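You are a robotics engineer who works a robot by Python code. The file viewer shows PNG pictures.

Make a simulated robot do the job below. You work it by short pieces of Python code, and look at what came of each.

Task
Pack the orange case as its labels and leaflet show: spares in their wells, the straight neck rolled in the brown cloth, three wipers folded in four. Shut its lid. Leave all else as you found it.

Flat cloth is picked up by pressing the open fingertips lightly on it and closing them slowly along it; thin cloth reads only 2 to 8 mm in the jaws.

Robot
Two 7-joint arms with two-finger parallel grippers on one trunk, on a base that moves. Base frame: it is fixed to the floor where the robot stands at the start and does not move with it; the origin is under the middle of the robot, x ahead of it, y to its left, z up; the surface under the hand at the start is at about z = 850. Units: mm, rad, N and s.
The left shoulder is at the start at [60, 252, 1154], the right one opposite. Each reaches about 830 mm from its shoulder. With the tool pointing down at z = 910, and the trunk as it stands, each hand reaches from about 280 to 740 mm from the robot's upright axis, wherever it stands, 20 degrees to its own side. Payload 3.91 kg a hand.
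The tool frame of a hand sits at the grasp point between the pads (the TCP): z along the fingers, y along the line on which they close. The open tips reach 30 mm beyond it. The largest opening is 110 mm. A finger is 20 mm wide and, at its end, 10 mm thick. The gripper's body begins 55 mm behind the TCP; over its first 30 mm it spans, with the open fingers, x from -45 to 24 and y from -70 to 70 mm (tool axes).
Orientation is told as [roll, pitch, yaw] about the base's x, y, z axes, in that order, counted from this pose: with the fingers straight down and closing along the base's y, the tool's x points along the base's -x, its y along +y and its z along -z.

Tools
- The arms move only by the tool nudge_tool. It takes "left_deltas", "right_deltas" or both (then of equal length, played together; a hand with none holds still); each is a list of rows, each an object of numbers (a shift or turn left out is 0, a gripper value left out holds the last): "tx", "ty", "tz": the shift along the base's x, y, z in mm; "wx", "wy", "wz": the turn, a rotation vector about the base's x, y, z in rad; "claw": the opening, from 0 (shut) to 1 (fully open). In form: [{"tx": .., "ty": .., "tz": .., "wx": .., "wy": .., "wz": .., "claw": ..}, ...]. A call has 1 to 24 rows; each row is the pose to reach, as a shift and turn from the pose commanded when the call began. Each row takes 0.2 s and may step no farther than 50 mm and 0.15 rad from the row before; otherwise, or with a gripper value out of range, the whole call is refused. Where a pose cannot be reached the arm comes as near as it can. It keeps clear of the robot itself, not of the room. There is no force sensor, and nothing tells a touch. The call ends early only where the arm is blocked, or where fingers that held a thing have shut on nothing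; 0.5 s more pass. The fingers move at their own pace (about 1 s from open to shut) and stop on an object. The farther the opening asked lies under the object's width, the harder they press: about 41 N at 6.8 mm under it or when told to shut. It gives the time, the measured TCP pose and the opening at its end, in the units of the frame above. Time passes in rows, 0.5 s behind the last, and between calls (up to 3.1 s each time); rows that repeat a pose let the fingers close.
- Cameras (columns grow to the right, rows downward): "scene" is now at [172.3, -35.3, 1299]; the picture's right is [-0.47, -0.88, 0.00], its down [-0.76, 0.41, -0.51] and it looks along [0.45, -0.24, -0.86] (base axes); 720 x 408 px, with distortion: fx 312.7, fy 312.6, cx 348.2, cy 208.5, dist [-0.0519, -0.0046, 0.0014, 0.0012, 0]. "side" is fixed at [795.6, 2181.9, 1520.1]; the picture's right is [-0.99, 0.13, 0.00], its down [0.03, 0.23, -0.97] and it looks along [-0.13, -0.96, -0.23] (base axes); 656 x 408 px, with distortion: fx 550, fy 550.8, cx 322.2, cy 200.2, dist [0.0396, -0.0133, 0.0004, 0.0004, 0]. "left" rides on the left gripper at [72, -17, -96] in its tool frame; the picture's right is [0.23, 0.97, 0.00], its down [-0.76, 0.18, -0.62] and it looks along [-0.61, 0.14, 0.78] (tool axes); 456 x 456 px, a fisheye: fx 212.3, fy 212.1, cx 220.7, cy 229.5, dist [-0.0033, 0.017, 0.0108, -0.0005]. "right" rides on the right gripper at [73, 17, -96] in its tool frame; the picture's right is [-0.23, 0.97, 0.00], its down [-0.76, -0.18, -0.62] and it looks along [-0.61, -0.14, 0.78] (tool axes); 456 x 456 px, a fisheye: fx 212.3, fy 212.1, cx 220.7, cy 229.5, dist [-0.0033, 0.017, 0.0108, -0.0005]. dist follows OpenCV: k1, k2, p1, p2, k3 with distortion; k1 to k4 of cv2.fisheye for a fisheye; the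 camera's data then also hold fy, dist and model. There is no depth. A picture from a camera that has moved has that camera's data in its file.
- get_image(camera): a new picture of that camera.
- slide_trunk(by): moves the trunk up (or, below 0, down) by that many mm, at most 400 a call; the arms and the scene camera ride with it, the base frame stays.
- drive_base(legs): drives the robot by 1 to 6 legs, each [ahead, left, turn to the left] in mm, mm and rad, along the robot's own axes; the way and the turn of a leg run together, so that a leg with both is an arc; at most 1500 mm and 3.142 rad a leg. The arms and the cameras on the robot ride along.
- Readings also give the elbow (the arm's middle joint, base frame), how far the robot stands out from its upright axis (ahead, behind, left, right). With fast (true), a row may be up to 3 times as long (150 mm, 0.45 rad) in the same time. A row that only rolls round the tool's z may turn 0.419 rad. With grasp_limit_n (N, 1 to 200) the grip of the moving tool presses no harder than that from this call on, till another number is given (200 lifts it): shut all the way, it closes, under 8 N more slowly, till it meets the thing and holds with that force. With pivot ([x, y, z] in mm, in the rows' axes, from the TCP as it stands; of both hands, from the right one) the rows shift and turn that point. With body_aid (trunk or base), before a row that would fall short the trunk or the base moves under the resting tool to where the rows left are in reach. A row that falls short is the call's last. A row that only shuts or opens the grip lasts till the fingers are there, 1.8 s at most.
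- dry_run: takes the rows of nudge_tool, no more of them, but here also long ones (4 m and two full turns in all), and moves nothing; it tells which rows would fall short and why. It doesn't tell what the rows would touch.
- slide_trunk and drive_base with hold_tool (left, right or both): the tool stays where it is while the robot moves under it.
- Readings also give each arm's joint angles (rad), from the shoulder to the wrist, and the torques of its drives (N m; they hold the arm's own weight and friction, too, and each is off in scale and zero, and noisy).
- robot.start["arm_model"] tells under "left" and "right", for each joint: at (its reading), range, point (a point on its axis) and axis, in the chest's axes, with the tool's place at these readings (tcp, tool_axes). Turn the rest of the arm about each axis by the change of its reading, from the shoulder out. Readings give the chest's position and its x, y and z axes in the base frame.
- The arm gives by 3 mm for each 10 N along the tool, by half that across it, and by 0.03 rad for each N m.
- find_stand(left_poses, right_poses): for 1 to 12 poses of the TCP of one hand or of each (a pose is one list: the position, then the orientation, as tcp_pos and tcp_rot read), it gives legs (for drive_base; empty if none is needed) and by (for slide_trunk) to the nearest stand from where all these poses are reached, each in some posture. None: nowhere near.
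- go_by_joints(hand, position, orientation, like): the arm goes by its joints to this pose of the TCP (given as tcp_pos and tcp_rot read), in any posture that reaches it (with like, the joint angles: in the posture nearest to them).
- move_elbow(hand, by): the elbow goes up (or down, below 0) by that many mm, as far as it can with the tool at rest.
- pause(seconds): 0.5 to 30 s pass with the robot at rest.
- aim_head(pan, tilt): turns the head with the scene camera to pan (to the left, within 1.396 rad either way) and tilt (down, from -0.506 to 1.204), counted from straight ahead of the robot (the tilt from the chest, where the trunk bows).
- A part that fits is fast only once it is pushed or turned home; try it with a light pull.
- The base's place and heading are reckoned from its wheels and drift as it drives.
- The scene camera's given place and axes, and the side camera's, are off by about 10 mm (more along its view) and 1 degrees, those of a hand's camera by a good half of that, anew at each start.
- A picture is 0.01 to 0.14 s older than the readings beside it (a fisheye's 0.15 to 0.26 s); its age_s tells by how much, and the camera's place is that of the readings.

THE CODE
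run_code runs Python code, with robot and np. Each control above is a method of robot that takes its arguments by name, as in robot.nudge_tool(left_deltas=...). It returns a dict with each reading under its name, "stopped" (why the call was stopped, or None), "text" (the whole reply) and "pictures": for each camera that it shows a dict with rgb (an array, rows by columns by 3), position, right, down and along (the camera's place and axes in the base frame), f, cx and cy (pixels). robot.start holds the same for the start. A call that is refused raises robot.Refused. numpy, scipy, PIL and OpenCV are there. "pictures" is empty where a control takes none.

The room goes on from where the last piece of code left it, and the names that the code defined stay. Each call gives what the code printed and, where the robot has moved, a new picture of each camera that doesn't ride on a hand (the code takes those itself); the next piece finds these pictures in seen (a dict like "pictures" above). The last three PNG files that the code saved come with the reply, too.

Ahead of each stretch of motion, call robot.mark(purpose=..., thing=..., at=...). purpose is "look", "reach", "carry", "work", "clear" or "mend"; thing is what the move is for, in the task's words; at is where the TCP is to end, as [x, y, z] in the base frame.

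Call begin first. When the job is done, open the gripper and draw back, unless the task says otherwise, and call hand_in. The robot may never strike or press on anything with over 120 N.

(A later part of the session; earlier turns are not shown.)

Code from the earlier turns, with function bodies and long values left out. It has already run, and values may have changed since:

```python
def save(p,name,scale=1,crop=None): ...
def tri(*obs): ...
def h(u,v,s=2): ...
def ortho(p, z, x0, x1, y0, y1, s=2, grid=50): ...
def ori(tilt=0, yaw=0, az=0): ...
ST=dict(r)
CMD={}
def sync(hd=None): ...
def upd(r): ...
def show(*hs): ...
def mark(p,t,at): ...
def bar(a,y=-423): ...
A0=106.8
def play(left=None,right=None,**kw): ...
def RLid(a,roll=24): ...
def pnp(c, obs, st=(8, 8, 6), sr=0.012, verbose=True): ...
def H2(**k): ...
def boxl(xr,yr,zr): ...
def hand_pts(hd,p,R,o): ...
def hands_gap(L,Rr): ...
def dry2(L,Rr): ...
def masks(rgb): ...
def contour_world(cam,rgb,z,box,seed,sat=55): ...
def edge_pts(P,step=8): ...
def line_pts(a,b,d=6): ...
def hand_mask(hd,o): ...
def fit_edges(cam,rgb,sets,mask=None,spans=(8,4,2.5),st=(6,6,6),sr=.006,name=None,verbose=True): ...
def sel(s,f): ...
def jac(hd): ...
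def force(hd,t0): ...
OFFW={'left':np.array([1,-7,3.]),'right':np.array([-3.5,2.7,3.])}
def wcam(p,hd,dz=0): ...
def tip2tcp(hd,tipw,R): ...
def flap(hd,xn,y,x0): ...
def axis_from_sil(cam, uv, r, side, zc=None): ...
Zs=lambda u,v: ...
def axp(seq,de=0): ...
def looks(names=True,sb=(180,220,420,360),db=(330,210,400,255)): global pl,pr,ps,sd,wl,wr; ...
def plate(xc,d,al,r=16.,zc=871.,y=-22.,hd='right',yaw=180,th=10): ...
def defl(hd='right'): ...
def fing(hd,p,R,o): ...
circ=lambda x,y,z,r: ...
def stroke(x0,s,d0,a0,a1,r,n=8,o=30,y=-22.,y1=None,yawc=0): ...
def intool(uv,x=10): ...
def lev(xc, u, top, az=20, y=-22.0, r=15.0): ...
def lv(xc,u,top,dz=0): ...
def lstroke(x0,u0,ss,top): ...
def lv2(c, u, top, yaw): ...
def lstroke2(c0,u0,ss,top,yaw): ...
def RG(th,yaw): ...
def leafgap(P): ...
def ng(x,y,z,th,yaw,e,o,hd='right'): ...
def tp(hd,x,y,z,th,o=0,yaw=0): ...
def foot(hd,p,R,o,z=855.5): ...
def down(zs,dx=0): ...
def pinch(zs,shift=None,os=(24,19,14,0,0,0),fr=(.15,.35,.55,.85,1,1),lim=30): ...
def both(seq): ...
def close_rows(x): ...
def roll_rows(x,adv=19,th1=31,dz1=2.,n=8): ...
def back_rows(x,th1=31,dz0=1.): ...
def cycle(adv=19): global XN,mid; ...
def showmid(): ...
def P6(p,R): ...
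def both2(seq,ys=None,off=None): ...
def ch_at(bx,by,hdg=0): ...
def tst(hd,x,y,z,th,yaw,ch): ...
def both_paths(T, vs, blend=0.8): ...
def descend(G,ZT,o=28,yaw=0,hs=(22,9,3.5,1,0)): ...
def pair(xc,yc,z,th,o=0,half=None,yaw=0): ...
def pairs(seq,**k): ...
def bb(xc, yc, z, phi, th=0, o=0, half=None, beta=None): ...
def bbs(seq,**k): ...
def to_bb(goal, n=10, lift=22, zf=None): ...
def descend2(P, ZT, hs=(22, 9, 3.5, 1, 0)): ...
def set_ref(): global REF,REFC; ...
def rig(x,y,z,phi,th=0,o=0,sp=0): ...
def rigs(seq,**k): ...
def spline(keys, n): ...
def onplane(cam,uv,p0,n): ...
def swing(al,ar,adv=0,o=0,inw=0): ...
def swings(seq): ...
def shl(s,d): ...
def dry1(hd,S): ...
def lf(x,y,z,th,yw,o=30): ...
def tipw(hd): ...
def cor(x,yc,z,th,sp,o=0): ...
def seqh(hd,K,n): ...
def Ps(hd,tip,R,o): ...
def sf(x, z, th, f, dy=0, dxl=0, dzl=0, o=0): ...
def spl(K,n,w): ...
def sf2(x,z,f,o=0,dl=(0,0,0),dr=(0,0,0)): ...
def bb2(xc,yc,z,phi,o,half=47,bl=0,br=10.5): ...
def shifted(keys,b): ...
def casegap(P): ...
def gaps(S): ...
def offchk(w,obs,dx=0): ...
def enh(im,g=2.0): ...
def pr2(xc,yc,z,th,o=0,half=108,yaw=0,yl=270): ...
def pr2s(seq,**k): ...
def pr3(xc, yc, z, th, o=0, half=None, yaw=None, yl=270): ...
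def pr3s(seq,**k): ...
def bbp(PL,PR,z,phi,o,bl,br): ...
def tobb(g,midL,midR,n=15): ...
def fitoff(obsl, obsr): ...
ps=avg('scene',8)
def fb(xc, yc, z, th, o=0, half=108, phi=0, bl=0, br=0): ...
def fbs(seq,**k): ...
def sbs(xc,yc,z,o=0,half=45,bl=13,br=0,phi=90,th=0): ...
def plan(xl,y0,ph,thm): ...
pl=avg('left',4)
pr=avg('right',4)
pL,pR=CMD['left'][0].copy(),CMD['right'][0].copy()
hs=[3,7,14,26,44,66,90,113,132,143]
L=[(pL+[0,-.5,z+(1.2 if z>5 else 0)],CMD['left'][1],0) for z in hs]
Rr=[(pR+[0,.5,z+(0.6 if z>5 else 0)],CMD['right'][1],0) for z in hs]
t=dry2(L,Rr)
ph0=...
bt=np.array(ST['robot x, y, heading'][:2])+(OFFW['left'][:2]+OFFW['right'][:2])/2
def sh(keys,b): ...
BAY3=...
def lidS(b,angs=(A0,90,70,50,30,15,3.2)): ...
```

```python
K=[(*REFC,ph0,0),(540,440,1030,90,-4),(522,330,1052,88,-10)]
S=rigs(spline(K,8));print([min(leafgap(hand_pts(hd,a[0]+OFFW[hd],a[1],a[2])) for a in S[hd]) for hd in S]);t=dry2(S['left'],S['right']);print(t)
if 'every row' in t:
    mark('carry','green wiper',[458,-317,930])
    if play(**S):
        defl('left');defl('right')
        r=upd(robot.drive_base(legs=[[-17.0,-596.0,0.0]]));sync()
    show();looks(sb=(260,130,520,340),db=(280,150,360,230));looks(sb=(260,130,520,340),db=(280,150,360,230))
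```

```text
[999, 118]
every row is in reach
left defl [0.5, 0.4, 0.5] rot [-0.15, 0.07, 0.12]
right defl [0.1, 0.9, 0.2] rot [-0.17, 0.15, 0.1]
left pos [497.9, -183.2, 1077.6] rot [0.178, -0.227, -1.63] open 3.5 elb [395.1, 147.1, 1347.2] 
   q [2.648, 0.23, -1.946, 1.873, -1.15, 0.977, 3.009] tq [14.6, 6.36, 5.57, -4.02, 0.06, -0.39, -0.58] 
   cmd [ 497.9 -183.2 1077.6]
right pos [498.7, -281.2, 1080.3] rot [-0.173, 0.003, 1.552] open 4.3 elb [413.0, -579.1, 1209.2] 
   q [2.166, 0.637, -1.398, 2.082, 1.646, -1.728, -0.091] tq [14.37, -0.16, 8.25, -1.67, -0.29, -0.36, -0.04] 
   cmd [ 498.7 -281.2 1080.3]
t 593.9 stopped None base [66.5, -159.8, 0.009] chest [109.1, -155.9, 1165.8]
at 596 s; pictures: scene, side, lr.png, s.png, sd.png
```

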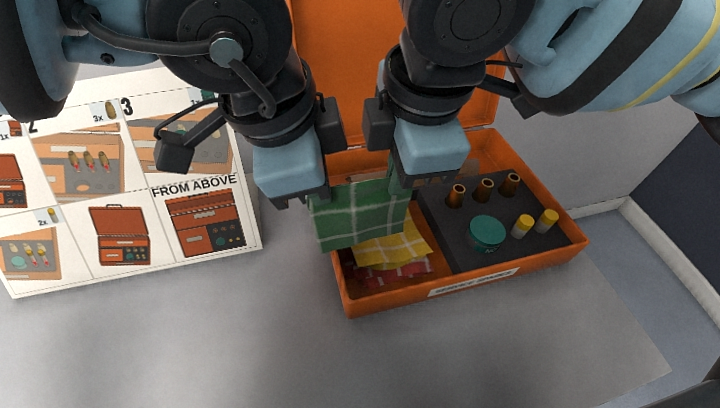

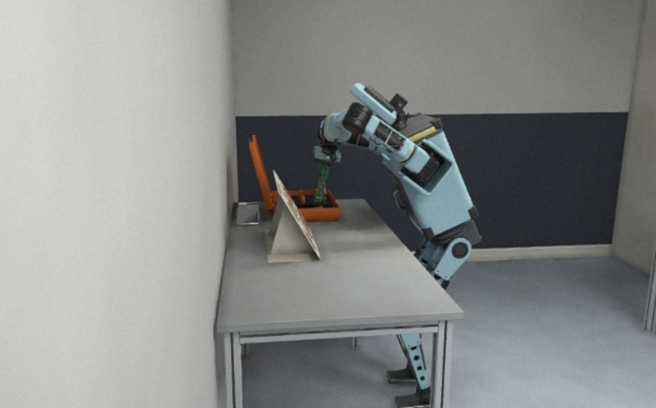

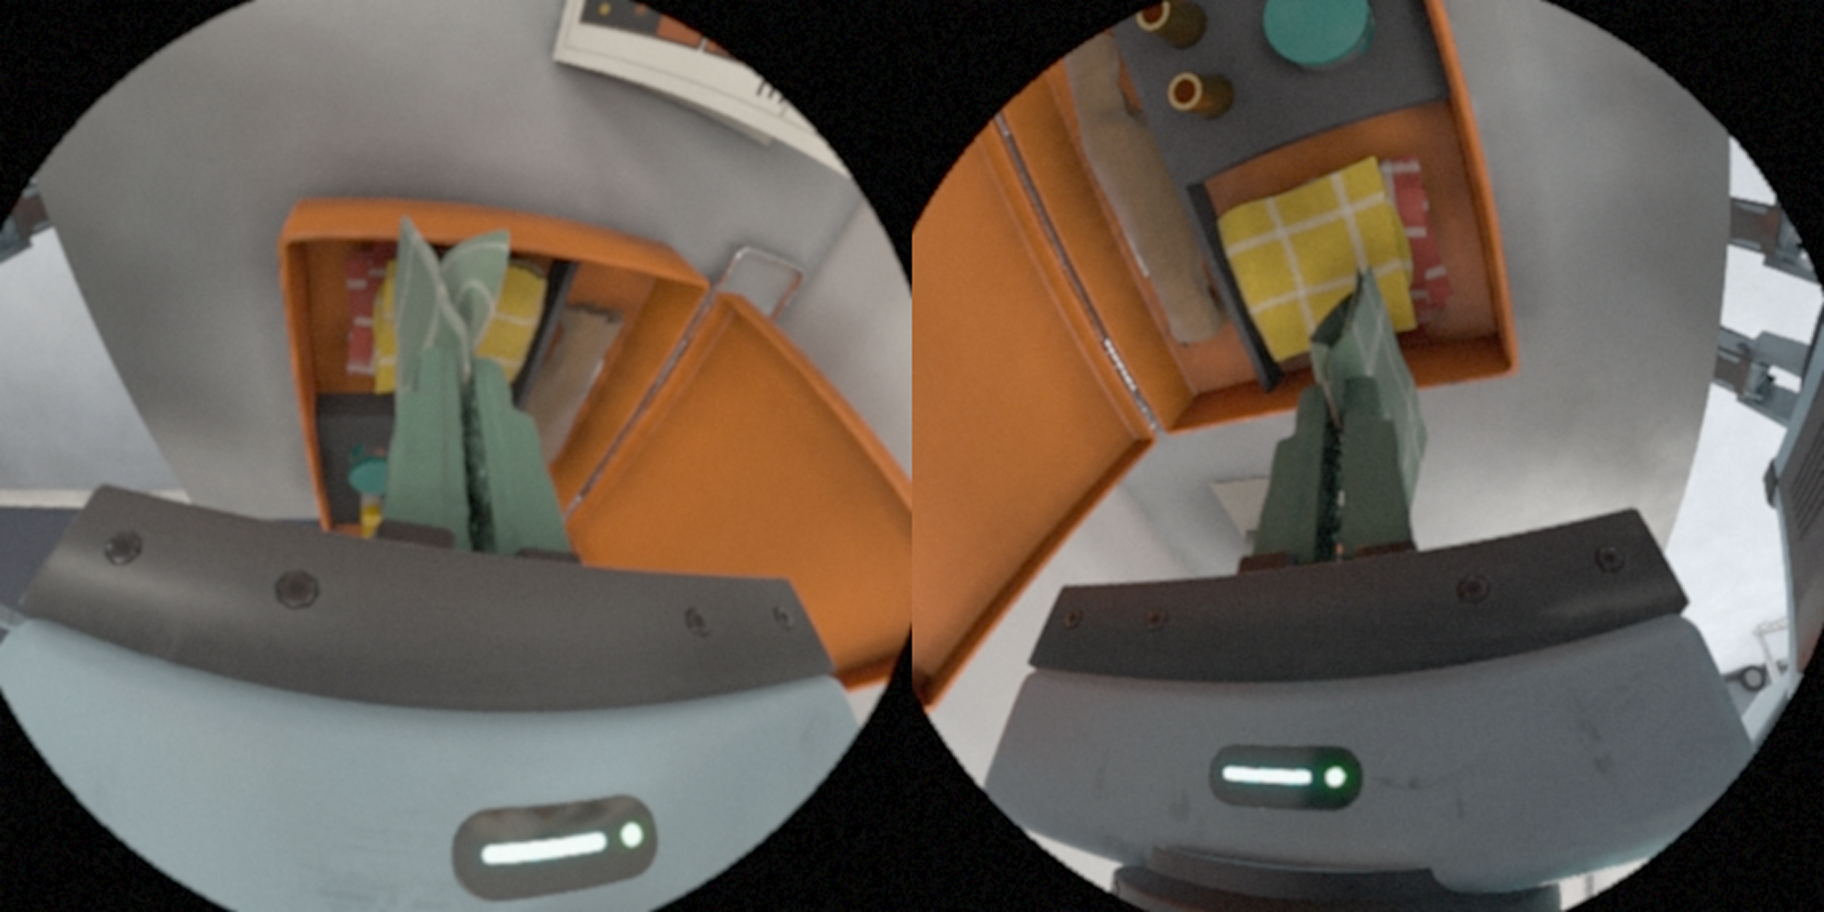

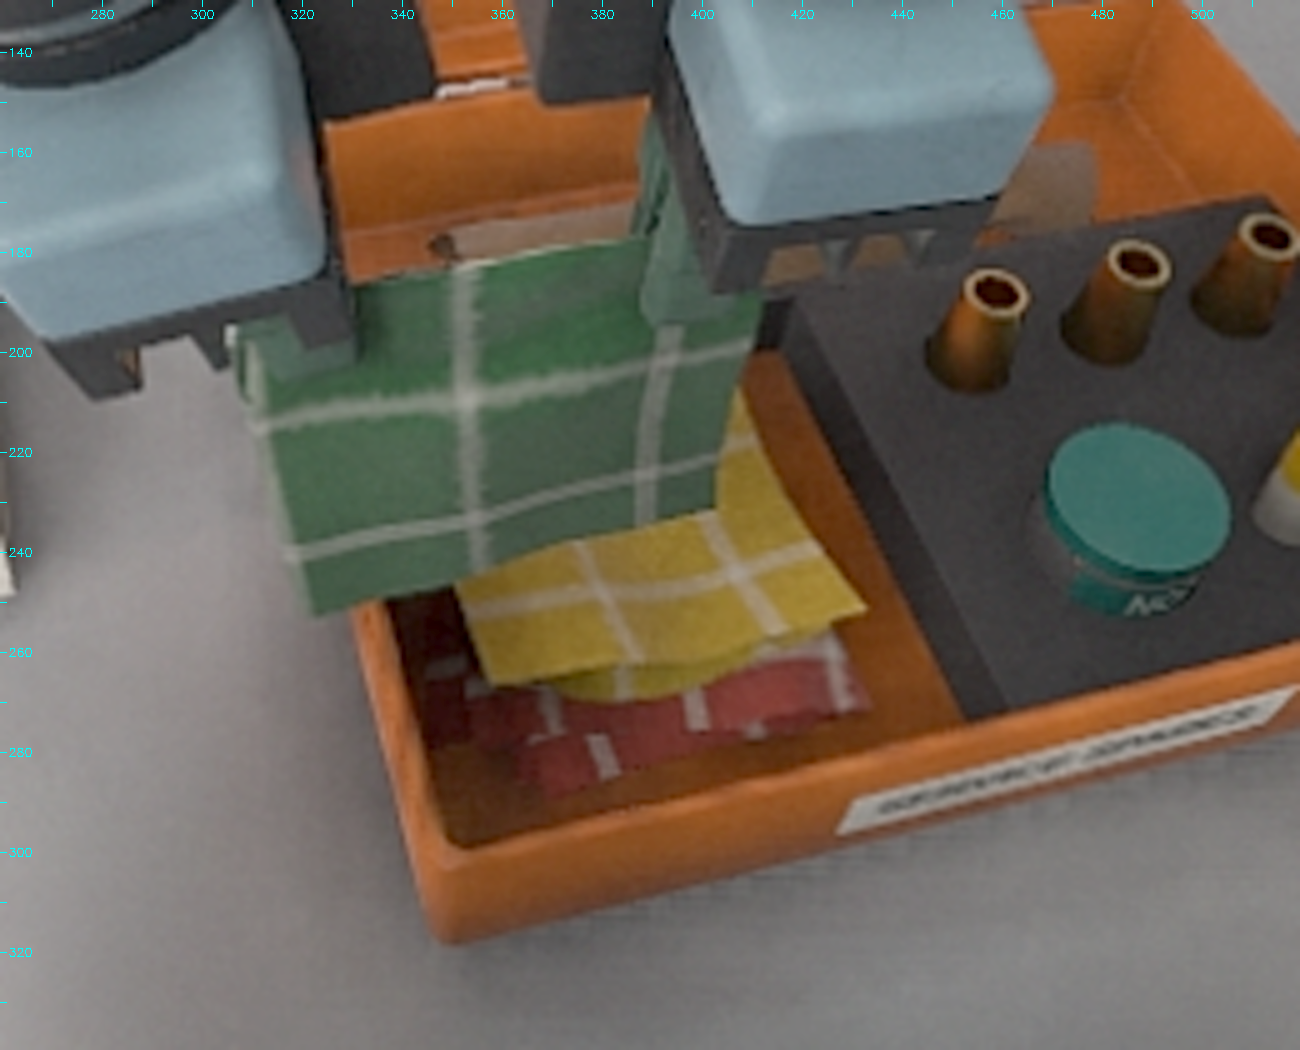

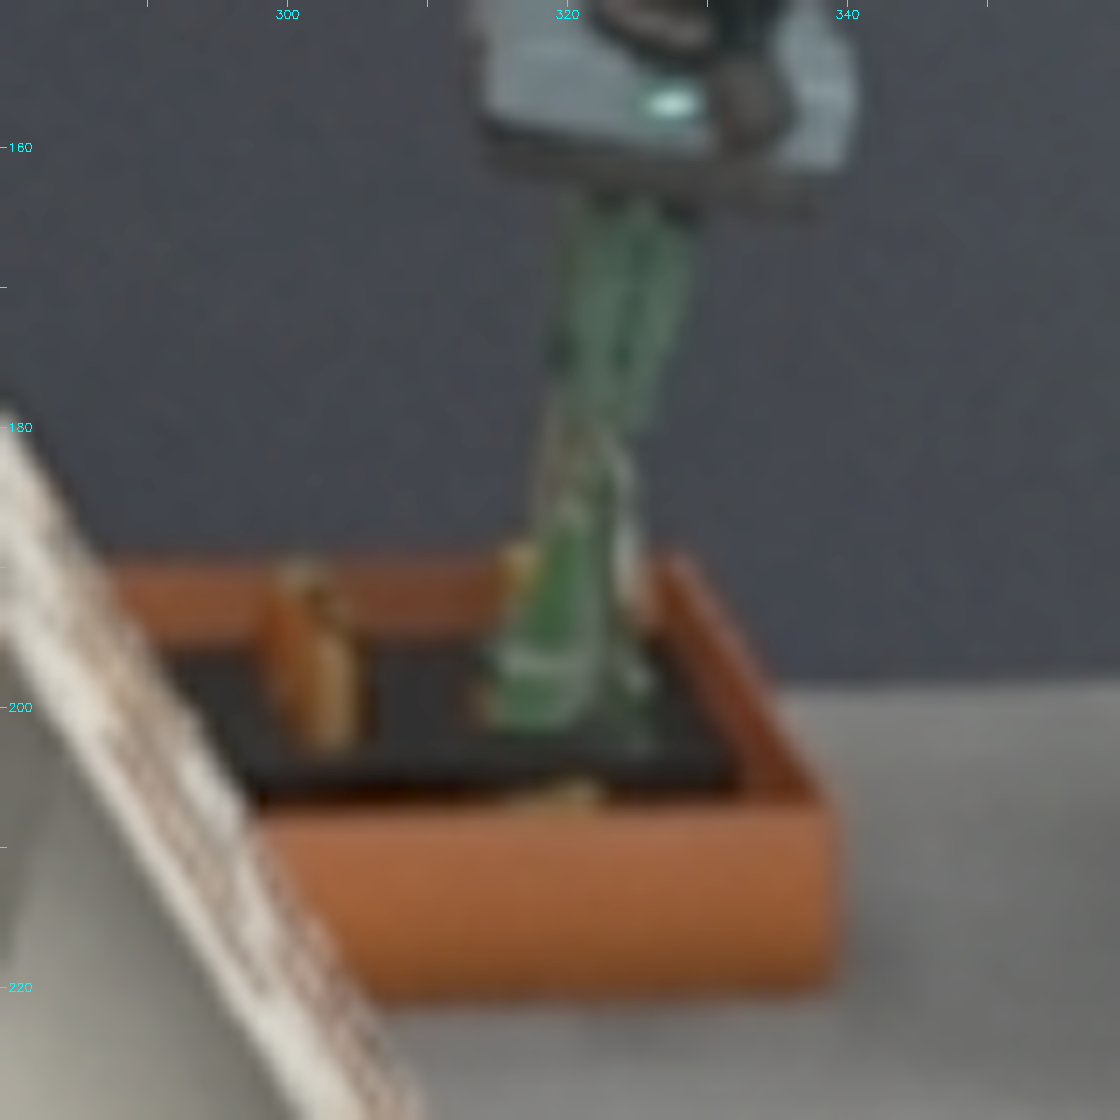

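```python
d=fitoff(dict(cNL=(280,243),cFL=(710,287),lBR=(554,61)),dict(n1t=(1185,91),n2t=(1155,17),cNL=(1517,374),cFL=(1167,433)))
for hd in OFFW: OFFW[hd]=OFFW[hd]+d
wl=wcam(pl,'left');wr=wcam(pr,'right');print(OFFW)
cs=pnp(ps,dict(n1t=(459,188.5),n2t=(487.5,182),n3t=(513.5,177),cNL=(344.5,302),cbNL=(347,318),cNR=(590,242),lBR=(262,249),lBL=(14,299),cFL=(324,154)))
for nm,a,b in[('x1',(379.5,249),(1364,275)),('x2',(406.5,244.5),(1346,208)),('cR',(433,251),(1375,157)),('cL',(357.5,266.5),(1416,330))]:
    print(nm,tri((cs,a),(wr,h(b[0]-912,b[1]))))
save(enh(ortho(wr,885,380,620,-440,-200,3.5,grid=25)),'a.png')
c=(tipw('left')+tipw('right'))/2;dd=tipw('left')-tipw('right');phc=np.degrees(np.arctan2(dd[1],dd[0]));print(c,phc)
K1=[(*c,phc,-10),(535,-305,1045,89,-16),(562,-320,1022,89.5,-21),(566,-321,1001,90,-24)]
K2=[(566,-321,1001,90,-24),(558,-321,993,90,-25),(535,-321,984,90,-25),(506,-321,963,90,-25),(480,-321,933,90,-23),(464,-321,903,90,-21)]
S=rigs(spline(K1,9)+spline(K2,11)+[(458,-321,920,90,-20,22),(450,-321,950,90,-15,22)]);print(gaps(S));print(dry2(S['left'],S['right']))
```

```text
shift [-40.8   4.5] heading -2.72 res [ 0. -8.  2.  1.  1. -2. -1.  1.  0.  5. -1.  0. -0. -0.]
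{'left': array([-30.7, -25.2,   3. ]), 'right': array([-34.1, -18.4,   1.3])}
pnp d [-16.9 -16.4   6.3] rot [-0.16, -0.07, -2.99] res 14.4
x1 (array([ 487.5, -302.7,  879. ]), array([1.6, 1.6]))
x2 (array([ 489.9, -352. ,  869.9]), array([1.6, 1.6]))
cR (array([ 459.8, -383. ,  885.4]), array([2.4, 2.4]))
cL (array([ 458.9, -258.2,  889.6]), array([0.6, 0.6]))
[ 470.9 -257.6 1051.9] 88.40730821769952
{'near': 27, 'left': 32, 'foam': 37, 'parts': 64, 'neck': 90, 'lid': 136}
left hand would fall short: row 10, 11, 12, 13, 14, 15, 16, 17, 18, 19, 20, 21, 22 (row 10: the arm would meet the robot's body; short by 3.0 mm and 0.0 rad; the last pose is in reach with the trunk moved by -50.0 mm; with body_aid the robot looks for a place from which the rows are in reach)
at 596 s; pictures: scene, side, a.png
```

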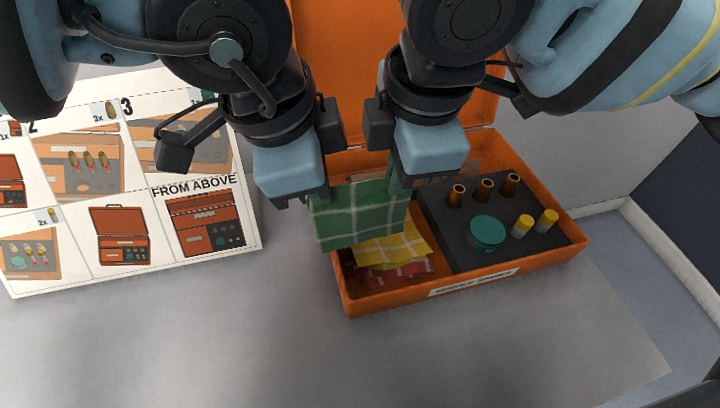

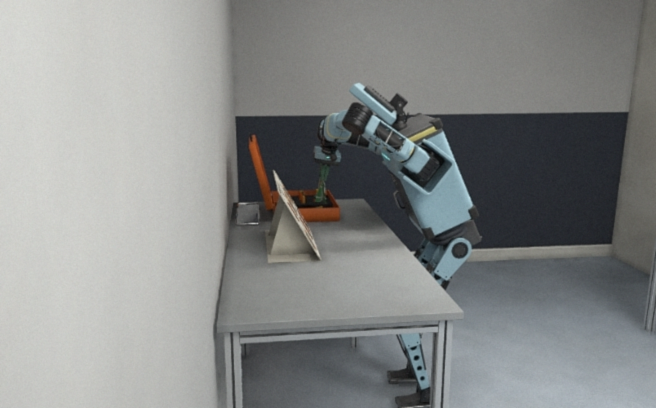

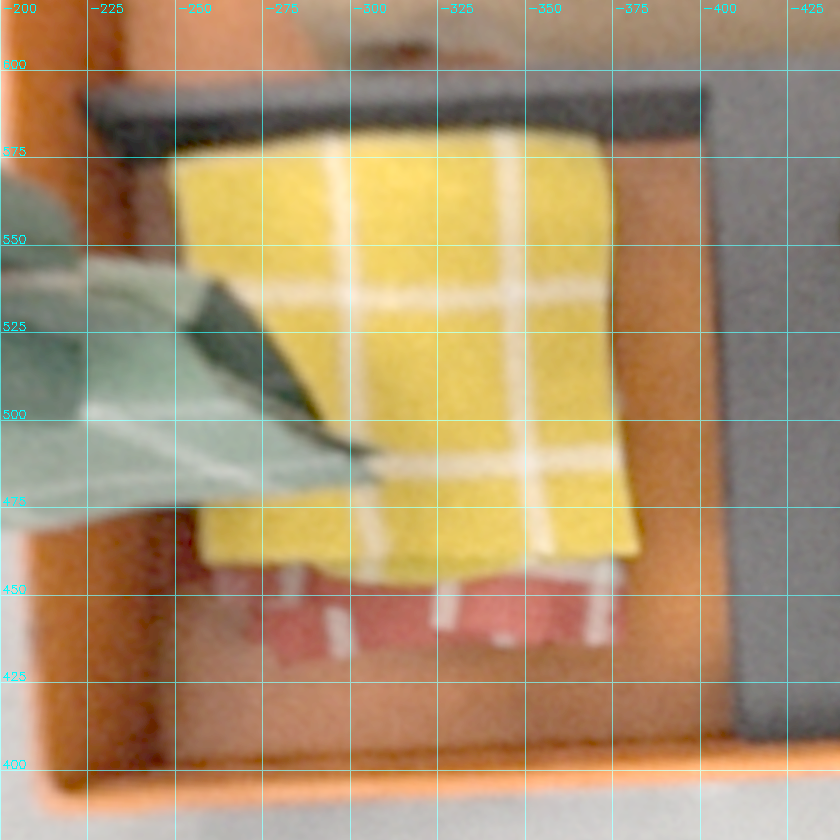

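```python
def mkK(ph,thm,y1,y2):
    K1=[(*c,phc,-10),(530,-297,1042,ph,-15),(559,y1+1,1018,ph,thm+4),(563,y1,995,ph,thm+1)]
    yy=lambda x:y1+(y2-y1)*(563-x)/101
    K2=[K1[-1]]+[(x,yy(x),z,ph+dp,th) for x,z,dp,th in[(555,987,0,thm),(533,978,.5,thm),(505,958,1,thm),(479,930,1.5,thm+2),(462,901,2,thm+4)]]
    return K1,K2
for a in [(89,-24,-310,-315),(88,-24,-310,-315),(89,-20,-310,-315),(90,-27,-310,-315),(87,-24,-308,-314)]:
    K1,K2=mkK(*a);e=K2[-1]
    S=rigs(spline(K1,9)+spline(K2,11)+[(456,e[1],920,e[3],e[4],22),(448,e[1],950,e[3]-2,-15,22)]);print(a,dry2(S['left'],S['right'])[:170])
```

```text
(89, -24, -310, -315) left hand would fall short: row 11, 12, 13, 14, 15, 16, 17, 18, 19, 20, 21, 22 (row 11: the arm would meet the robot's body; short by 6.0 mm and 0.0 rad; another posture 
(88, -24, -310, -315) left hand would fall short: row 12, 13, 14, 15, 16, 17, 18, 19, 20, 21, 22 (row 12: the arm would meet the robot's body; short by 18.0 mm and 0.0 rad; another posture of 
(89, -20, -310, -315) left hand would fall short: row 13, 14, 15, 16, 17, 18, 19, 20, 21, 22 (row 13: the arm would meet the robot's body; short by 10.0 mm and 0.0 rad; another posture of the 
(90, -27, -310, -315) left hand would fall short: row 9, 10, 11, 12, 13, 14, 15, 16, 17, 18, 19, 20, 21, 22 (row 9: the arm would meet the robot's body; short by 9.0 mm and 0.017 rad; another 
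(87, -24, -308, -314) left hand would fall short: row 12, 13, 14, 15, 16, 17, 18, 19, 20, 21, 22 (row 12: the arm would meet the robot's body; short by 13.0 mm and 0.0 rad; another posture of
at 596 s; pictures: scene, side
```

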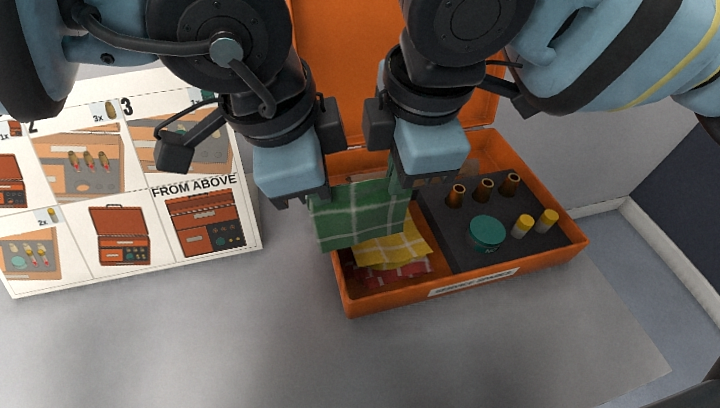

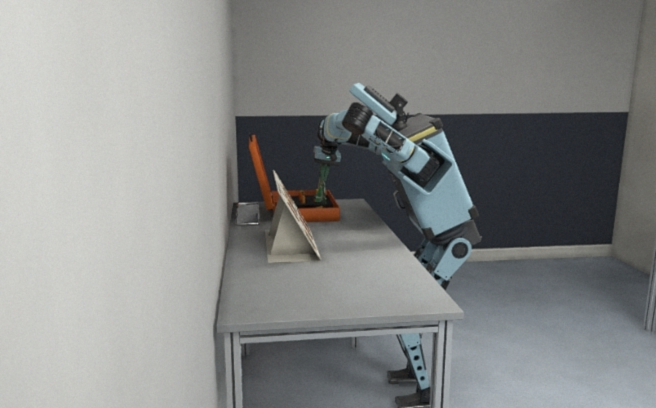

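```python
def trial(a,dx=0,dy=0):
    K1,K2=mkK(*a);e=K2[-1]
    K1=[K1[0]]+[(x-dx,y-dy,z,p,t) for x,y,z,p,t in K1[1:]];K2=[(x-dx,y-dy,z,p,t) for x,y,z,p,t in K2];e=K2[-1]
    S=rigs(spline(K1,9)+spline(K2,11)+[(e[0]-6,e[1],920,e[3],e[4],22),(e[0]-14,e[1],950,e[3]-2,-15,22)]);print(a,dx,dy,dry2(S['left'],S['right'])[:170])
for a in [(84,-20,-310,-315),(80,-20,-310,-315),(86,-14,-310,-315),(88,-10,-310,-315),(84,-14,-310,-315)]: trial(a)
for dy in (-40,-70,-100): trial((89,-22,-310,-315),0,dy)
trial((89,-22,-310,-315),-20,-60)
```

```text
(84, -20, -310, -315) 0 0 left hand would fall short: row 15, 16, 17, 18, 19, 20, 21, 22 (row 15: the arm would meet the robot's body; short by 16.0 mm and 0.0 rad; another posture of the arm reac
(80, -20, -310, -315) 0 0 left hand would fall short: row 16, 17, 18, 19, 20, 21 (row 16: the arm would meet the robot's body; short by 10.0 mm and 0.017 rad; another posture of the arm reaches th
(86, -14, -310, -315) 0 0 left hand would fall short: row 17, 18, 19, 20, 21, 22 (row 17: the arm would meet the robot's body; short by 5.0 mm and 0.0 rad; another posture of the arm reaches the l
(88, -10, -310, -315) 0 0 left hand would fall short: row 19, 20, 22 (row 19: the arm would meet the robot's body; short by 6.0 mm and 0.0 rad; another posture of the arm reaches the last pose; wi
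(84, -14, -310, -315) 0 0 left hand would fall short: row 18, 19, 20, 21, 22 (row 18: the arm would meet the robot's body; short by 5.0 mm and 0.0 rad; another posture of the arm reaches the last 
(89, -22, -310, -315) 0 -40 left hand would fall short: row 13, 14, 15, 16, 17, 18, 19, 20, 21, 22 (row 13: the arm would meet the robot's body; short by 16.0 mm and 0.0 rad; another posture of the 
(89, -22, -310, -315) 0 -70 left hand would fall short: row 13, 14, 15, 16, 17, 18, 19, 20, 21, 22 (row 13: the arm would meet the robot's body; short by 8.0 mm and 0.0 rad; another posture of the a
(89, -22, -310, -315) 0 -100 left hand would fall short: row 13, 14, 15, 16, 17, 18, 19, 20, 21, 22 (row 13: joint 3, 7 at its end (1 is at the shoulder); short by 7.0 mm and 0.0 rad; another posture
(89, -22, -310, -315) -20 -60 left hand would fall short: row 14, 15, 16, 17, 18, 19, 20, 21, 22 (row 14: the arm would meet the robot's body; short by 10.0 mm and 0.0 rad; another posture of the arm
at 596 s; pictures: scene, side
```

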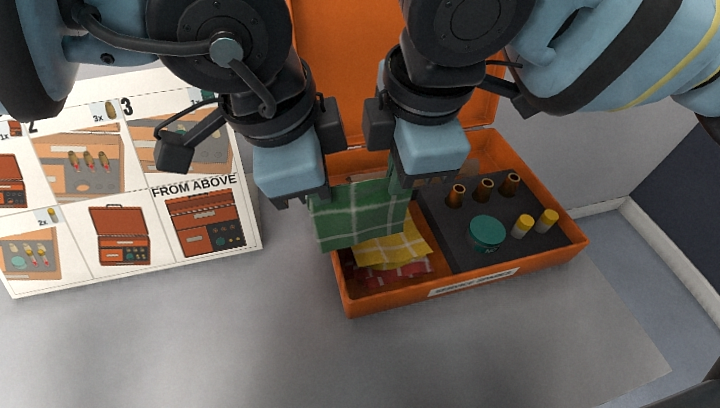

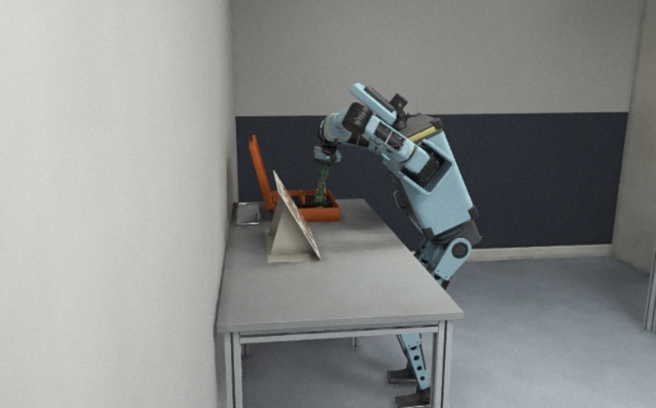

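```python
def mkK(ph,thm,y1,y2,the=None):
    the=thm+4 if the is None else the
    K1=[(*c,phc,-10),(530,-297,1042,ph,(thm-10)/2),(559,y1+1,1018,ph,thm),(563,y1,995,ph,thm)]
    yy=lambda x:y1+(y2-y1)*(563-x)/101
    K2=[K1[-1]]+[(x,yy(x),z,ph,thm+(the-thm)*f) for x,z,f in[(555,987,0),(533,978,.1),(505,958,.35),(479,930,.7),(462,901,1)]]
    return K1,K2
def trial(a):
    K1,K2=mkK(*a);e=K2[-1]
    S=rigs(spline(K1,9)+spline(K2,11)+[(e[0]-6,e[1],912,e[3],e[4]+1,22),(e[0]-14,e[1],940,e[3]-4,e[4]+3,22)]);print(a,dry2(S['left'],S['right'])[:170])
for a in [(88,-10,-310,-315,-4),(86,-12,-310,-315,-6),(86,-10,-310,-315,-4),(84,-12,-310,-315,-8),(88,-8,-310,-315,0),(88,-4,-310,-315,0)]: trial(a)
print('--- drag to the left, left hand in front')
K1=[(*c,phc,-10),(485,-320,1045,45,-12),(497,-368,1018,6,-18),(497,-372,995,2,-22)]
K2=[K1[-1]]+[(497-(y+372)*-.047*-1,y,z,2.5,th) for y,z,th in[(-364,987,-23),(-342,978,-24),(-314,958,-24),(-288,930,-23),(-271,901,-22)]]
S=rigs(spline(K1,12)+spline(K2,10)+[(492,-266,912,2.5,-21,22),(492,-260,940,2.5,-18,22)]);print(dry2(S['left'],S['right'])[:200],gaps(S),hands_gap(S['left'],S['right']))
```

```text
(88, -10, -310, -315, -4) every row is in reach
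(86, -12, -310, -315, -6) every row is in reach
(86, -10, -310, -315, -4) every row is in reach
(84, -12, -310, -315, -8) every row is in reach
(88, -8, -310, -315, 0) every row is in reach
(88, -4, -310, -315, 0) every row is in reach
--- drag to the left, left hand in front
every row is in reach {'near': 37, 'left': 3, 'foam': 105, 'parts': 86, 'neck': 36, 'lid': 42} [23, 23, 22, 22, 21, 20, 19, 18, 17, 16, 15, 15, 15, 15, 15, 15, 15, 15, 15, 15, 15, 15, 15, 15]
at 596 s; pictures: scene, side
```

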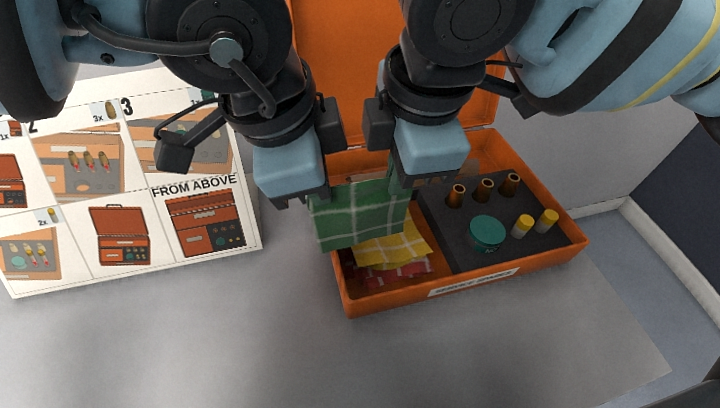

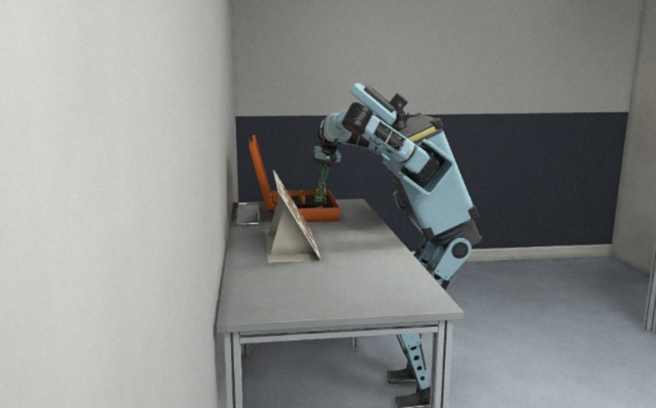

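```python
import inspect
show()
looks()
```

```text
left pos [497.9, -183.2, 1077.6] rot [0.178, -0.227, -1.63] open 3.5 elb [395.1, 147.1, 1347.2] 
   q [2.648, 0.23, -1.946, 1.873, -1.15, 0.977, 3.009] tq [14.6, 6.36, 5.57, -4.02, 0.06, -0.39, -0.58] 
   cmd [ 497.9 -183.2 1077.6]
right pos [498.7, -281.2, 1080.3] rot [-0.173, 0.003, 1.552] open 4.3 elb [413.0, -579.1, 1209.2] 
   q [2.166, 0.637, -1.398, 2.082, 1.646, -1.728, -0.091] tq [14.37, -0.16, 8.25, -1.67, -0.29, -0.36, -0.04] 
   cmd [ 498.7 -281.2 1080.3]
t 593.9 stopped None base [66.5, -159.8, 0.009] chest [109.1, -155.9, 1165.8]
at 596 s; pictures: lr.png, s.png, sd.png
```

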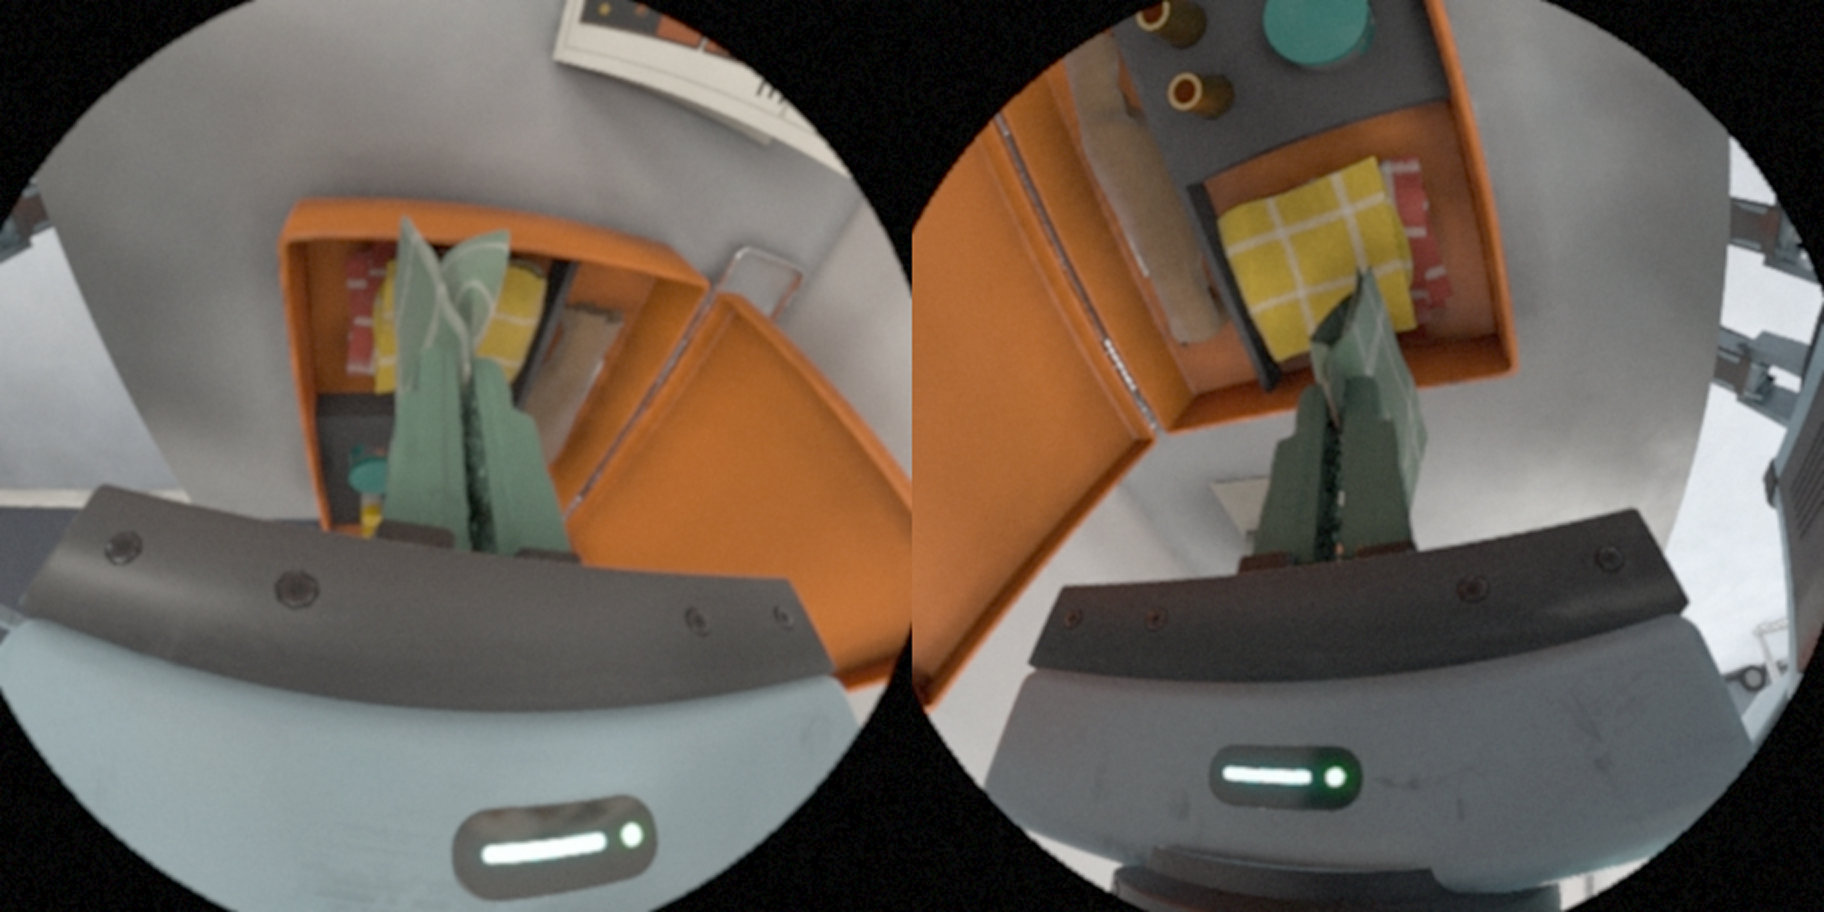

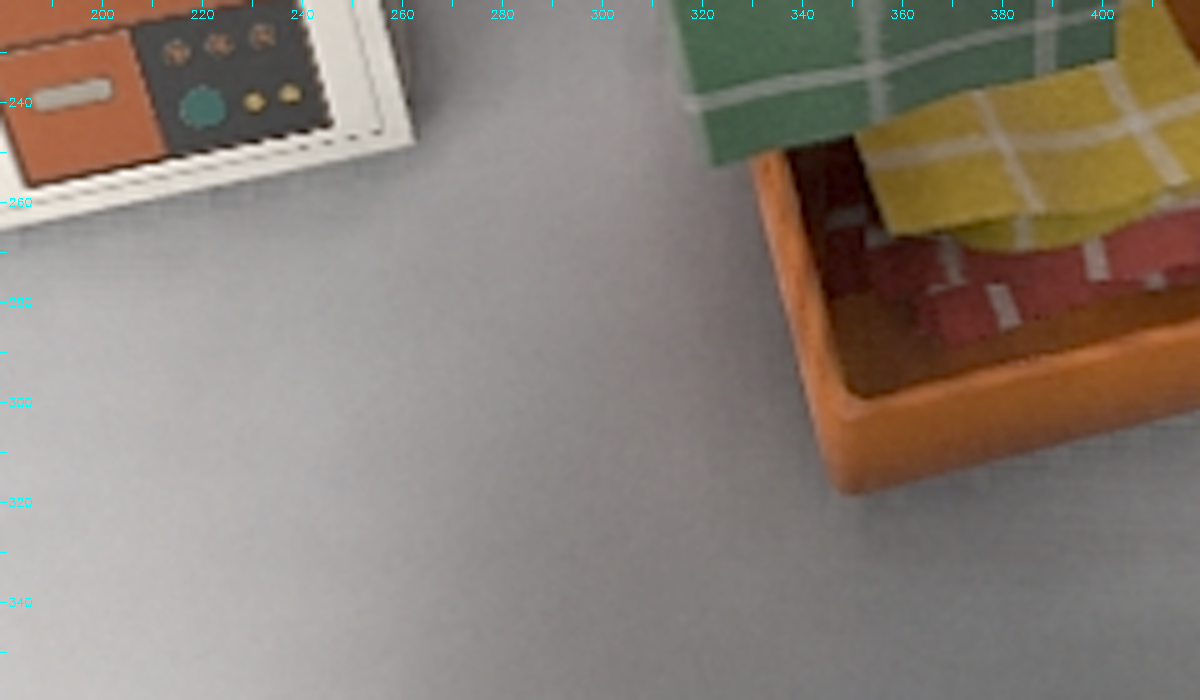

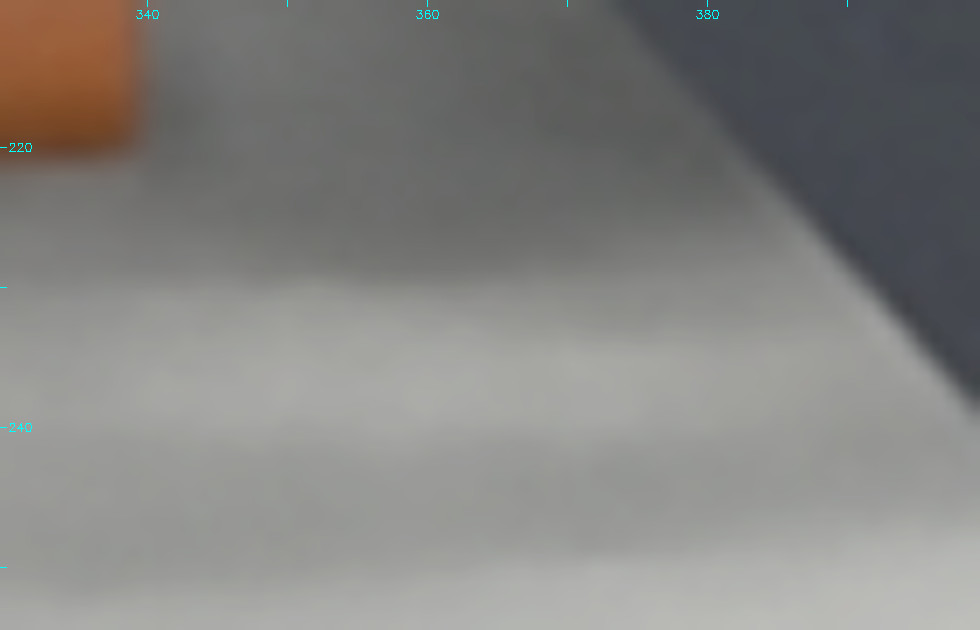

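```python
K1,K2=mkK(88,-10,-310,-315,-4)
S1=rigs(spline(K1,9));S2=rigs(spline(K2,11))
print(c,phc)
print(dry2(S1['left']+S2['left'],S1['right']+S2['right']))
for hd in('left','right'):
    print(hd,S1[hd][-1][0].round(1),S1[hd][-1][1][:,2].round(2),S2[hd][-1][0].round(1),S2[hd][-1][1][:,2].round(2))
try: print(gaps(S1));print(gaps(S2))
except Exception as e: print(e)
looks(sb=(230,120,470,320),db=(290,120,400,230))
```

```text
[ 470.9 -257.6 1051.9] 88.40730821769952
every row is in reach
left [ 590.3 -235.4 1020.8] [ 0.2 -0.2 -1. ] [ 492.4 -240.5  927.2] [ 0.1 -0.2 -1. ]
right [ 590.4 -333.9 1023.2] [ 0.2 -0.  -1. ] [ 492.5 -339.   929.6] [ 0.1 -0.  -1. ]
{'near': 148, 'left': 79, 'foam': 113, 'parts': 98, 'neck': 92, 'lid': 122}
{'near': 41, 'left': 26, 'foam': 44, 'parts': 70, 'neck': 83, 'lid': 125}
at 596 s; pictures: scene, side, lr.png, s.png, sd.png
```

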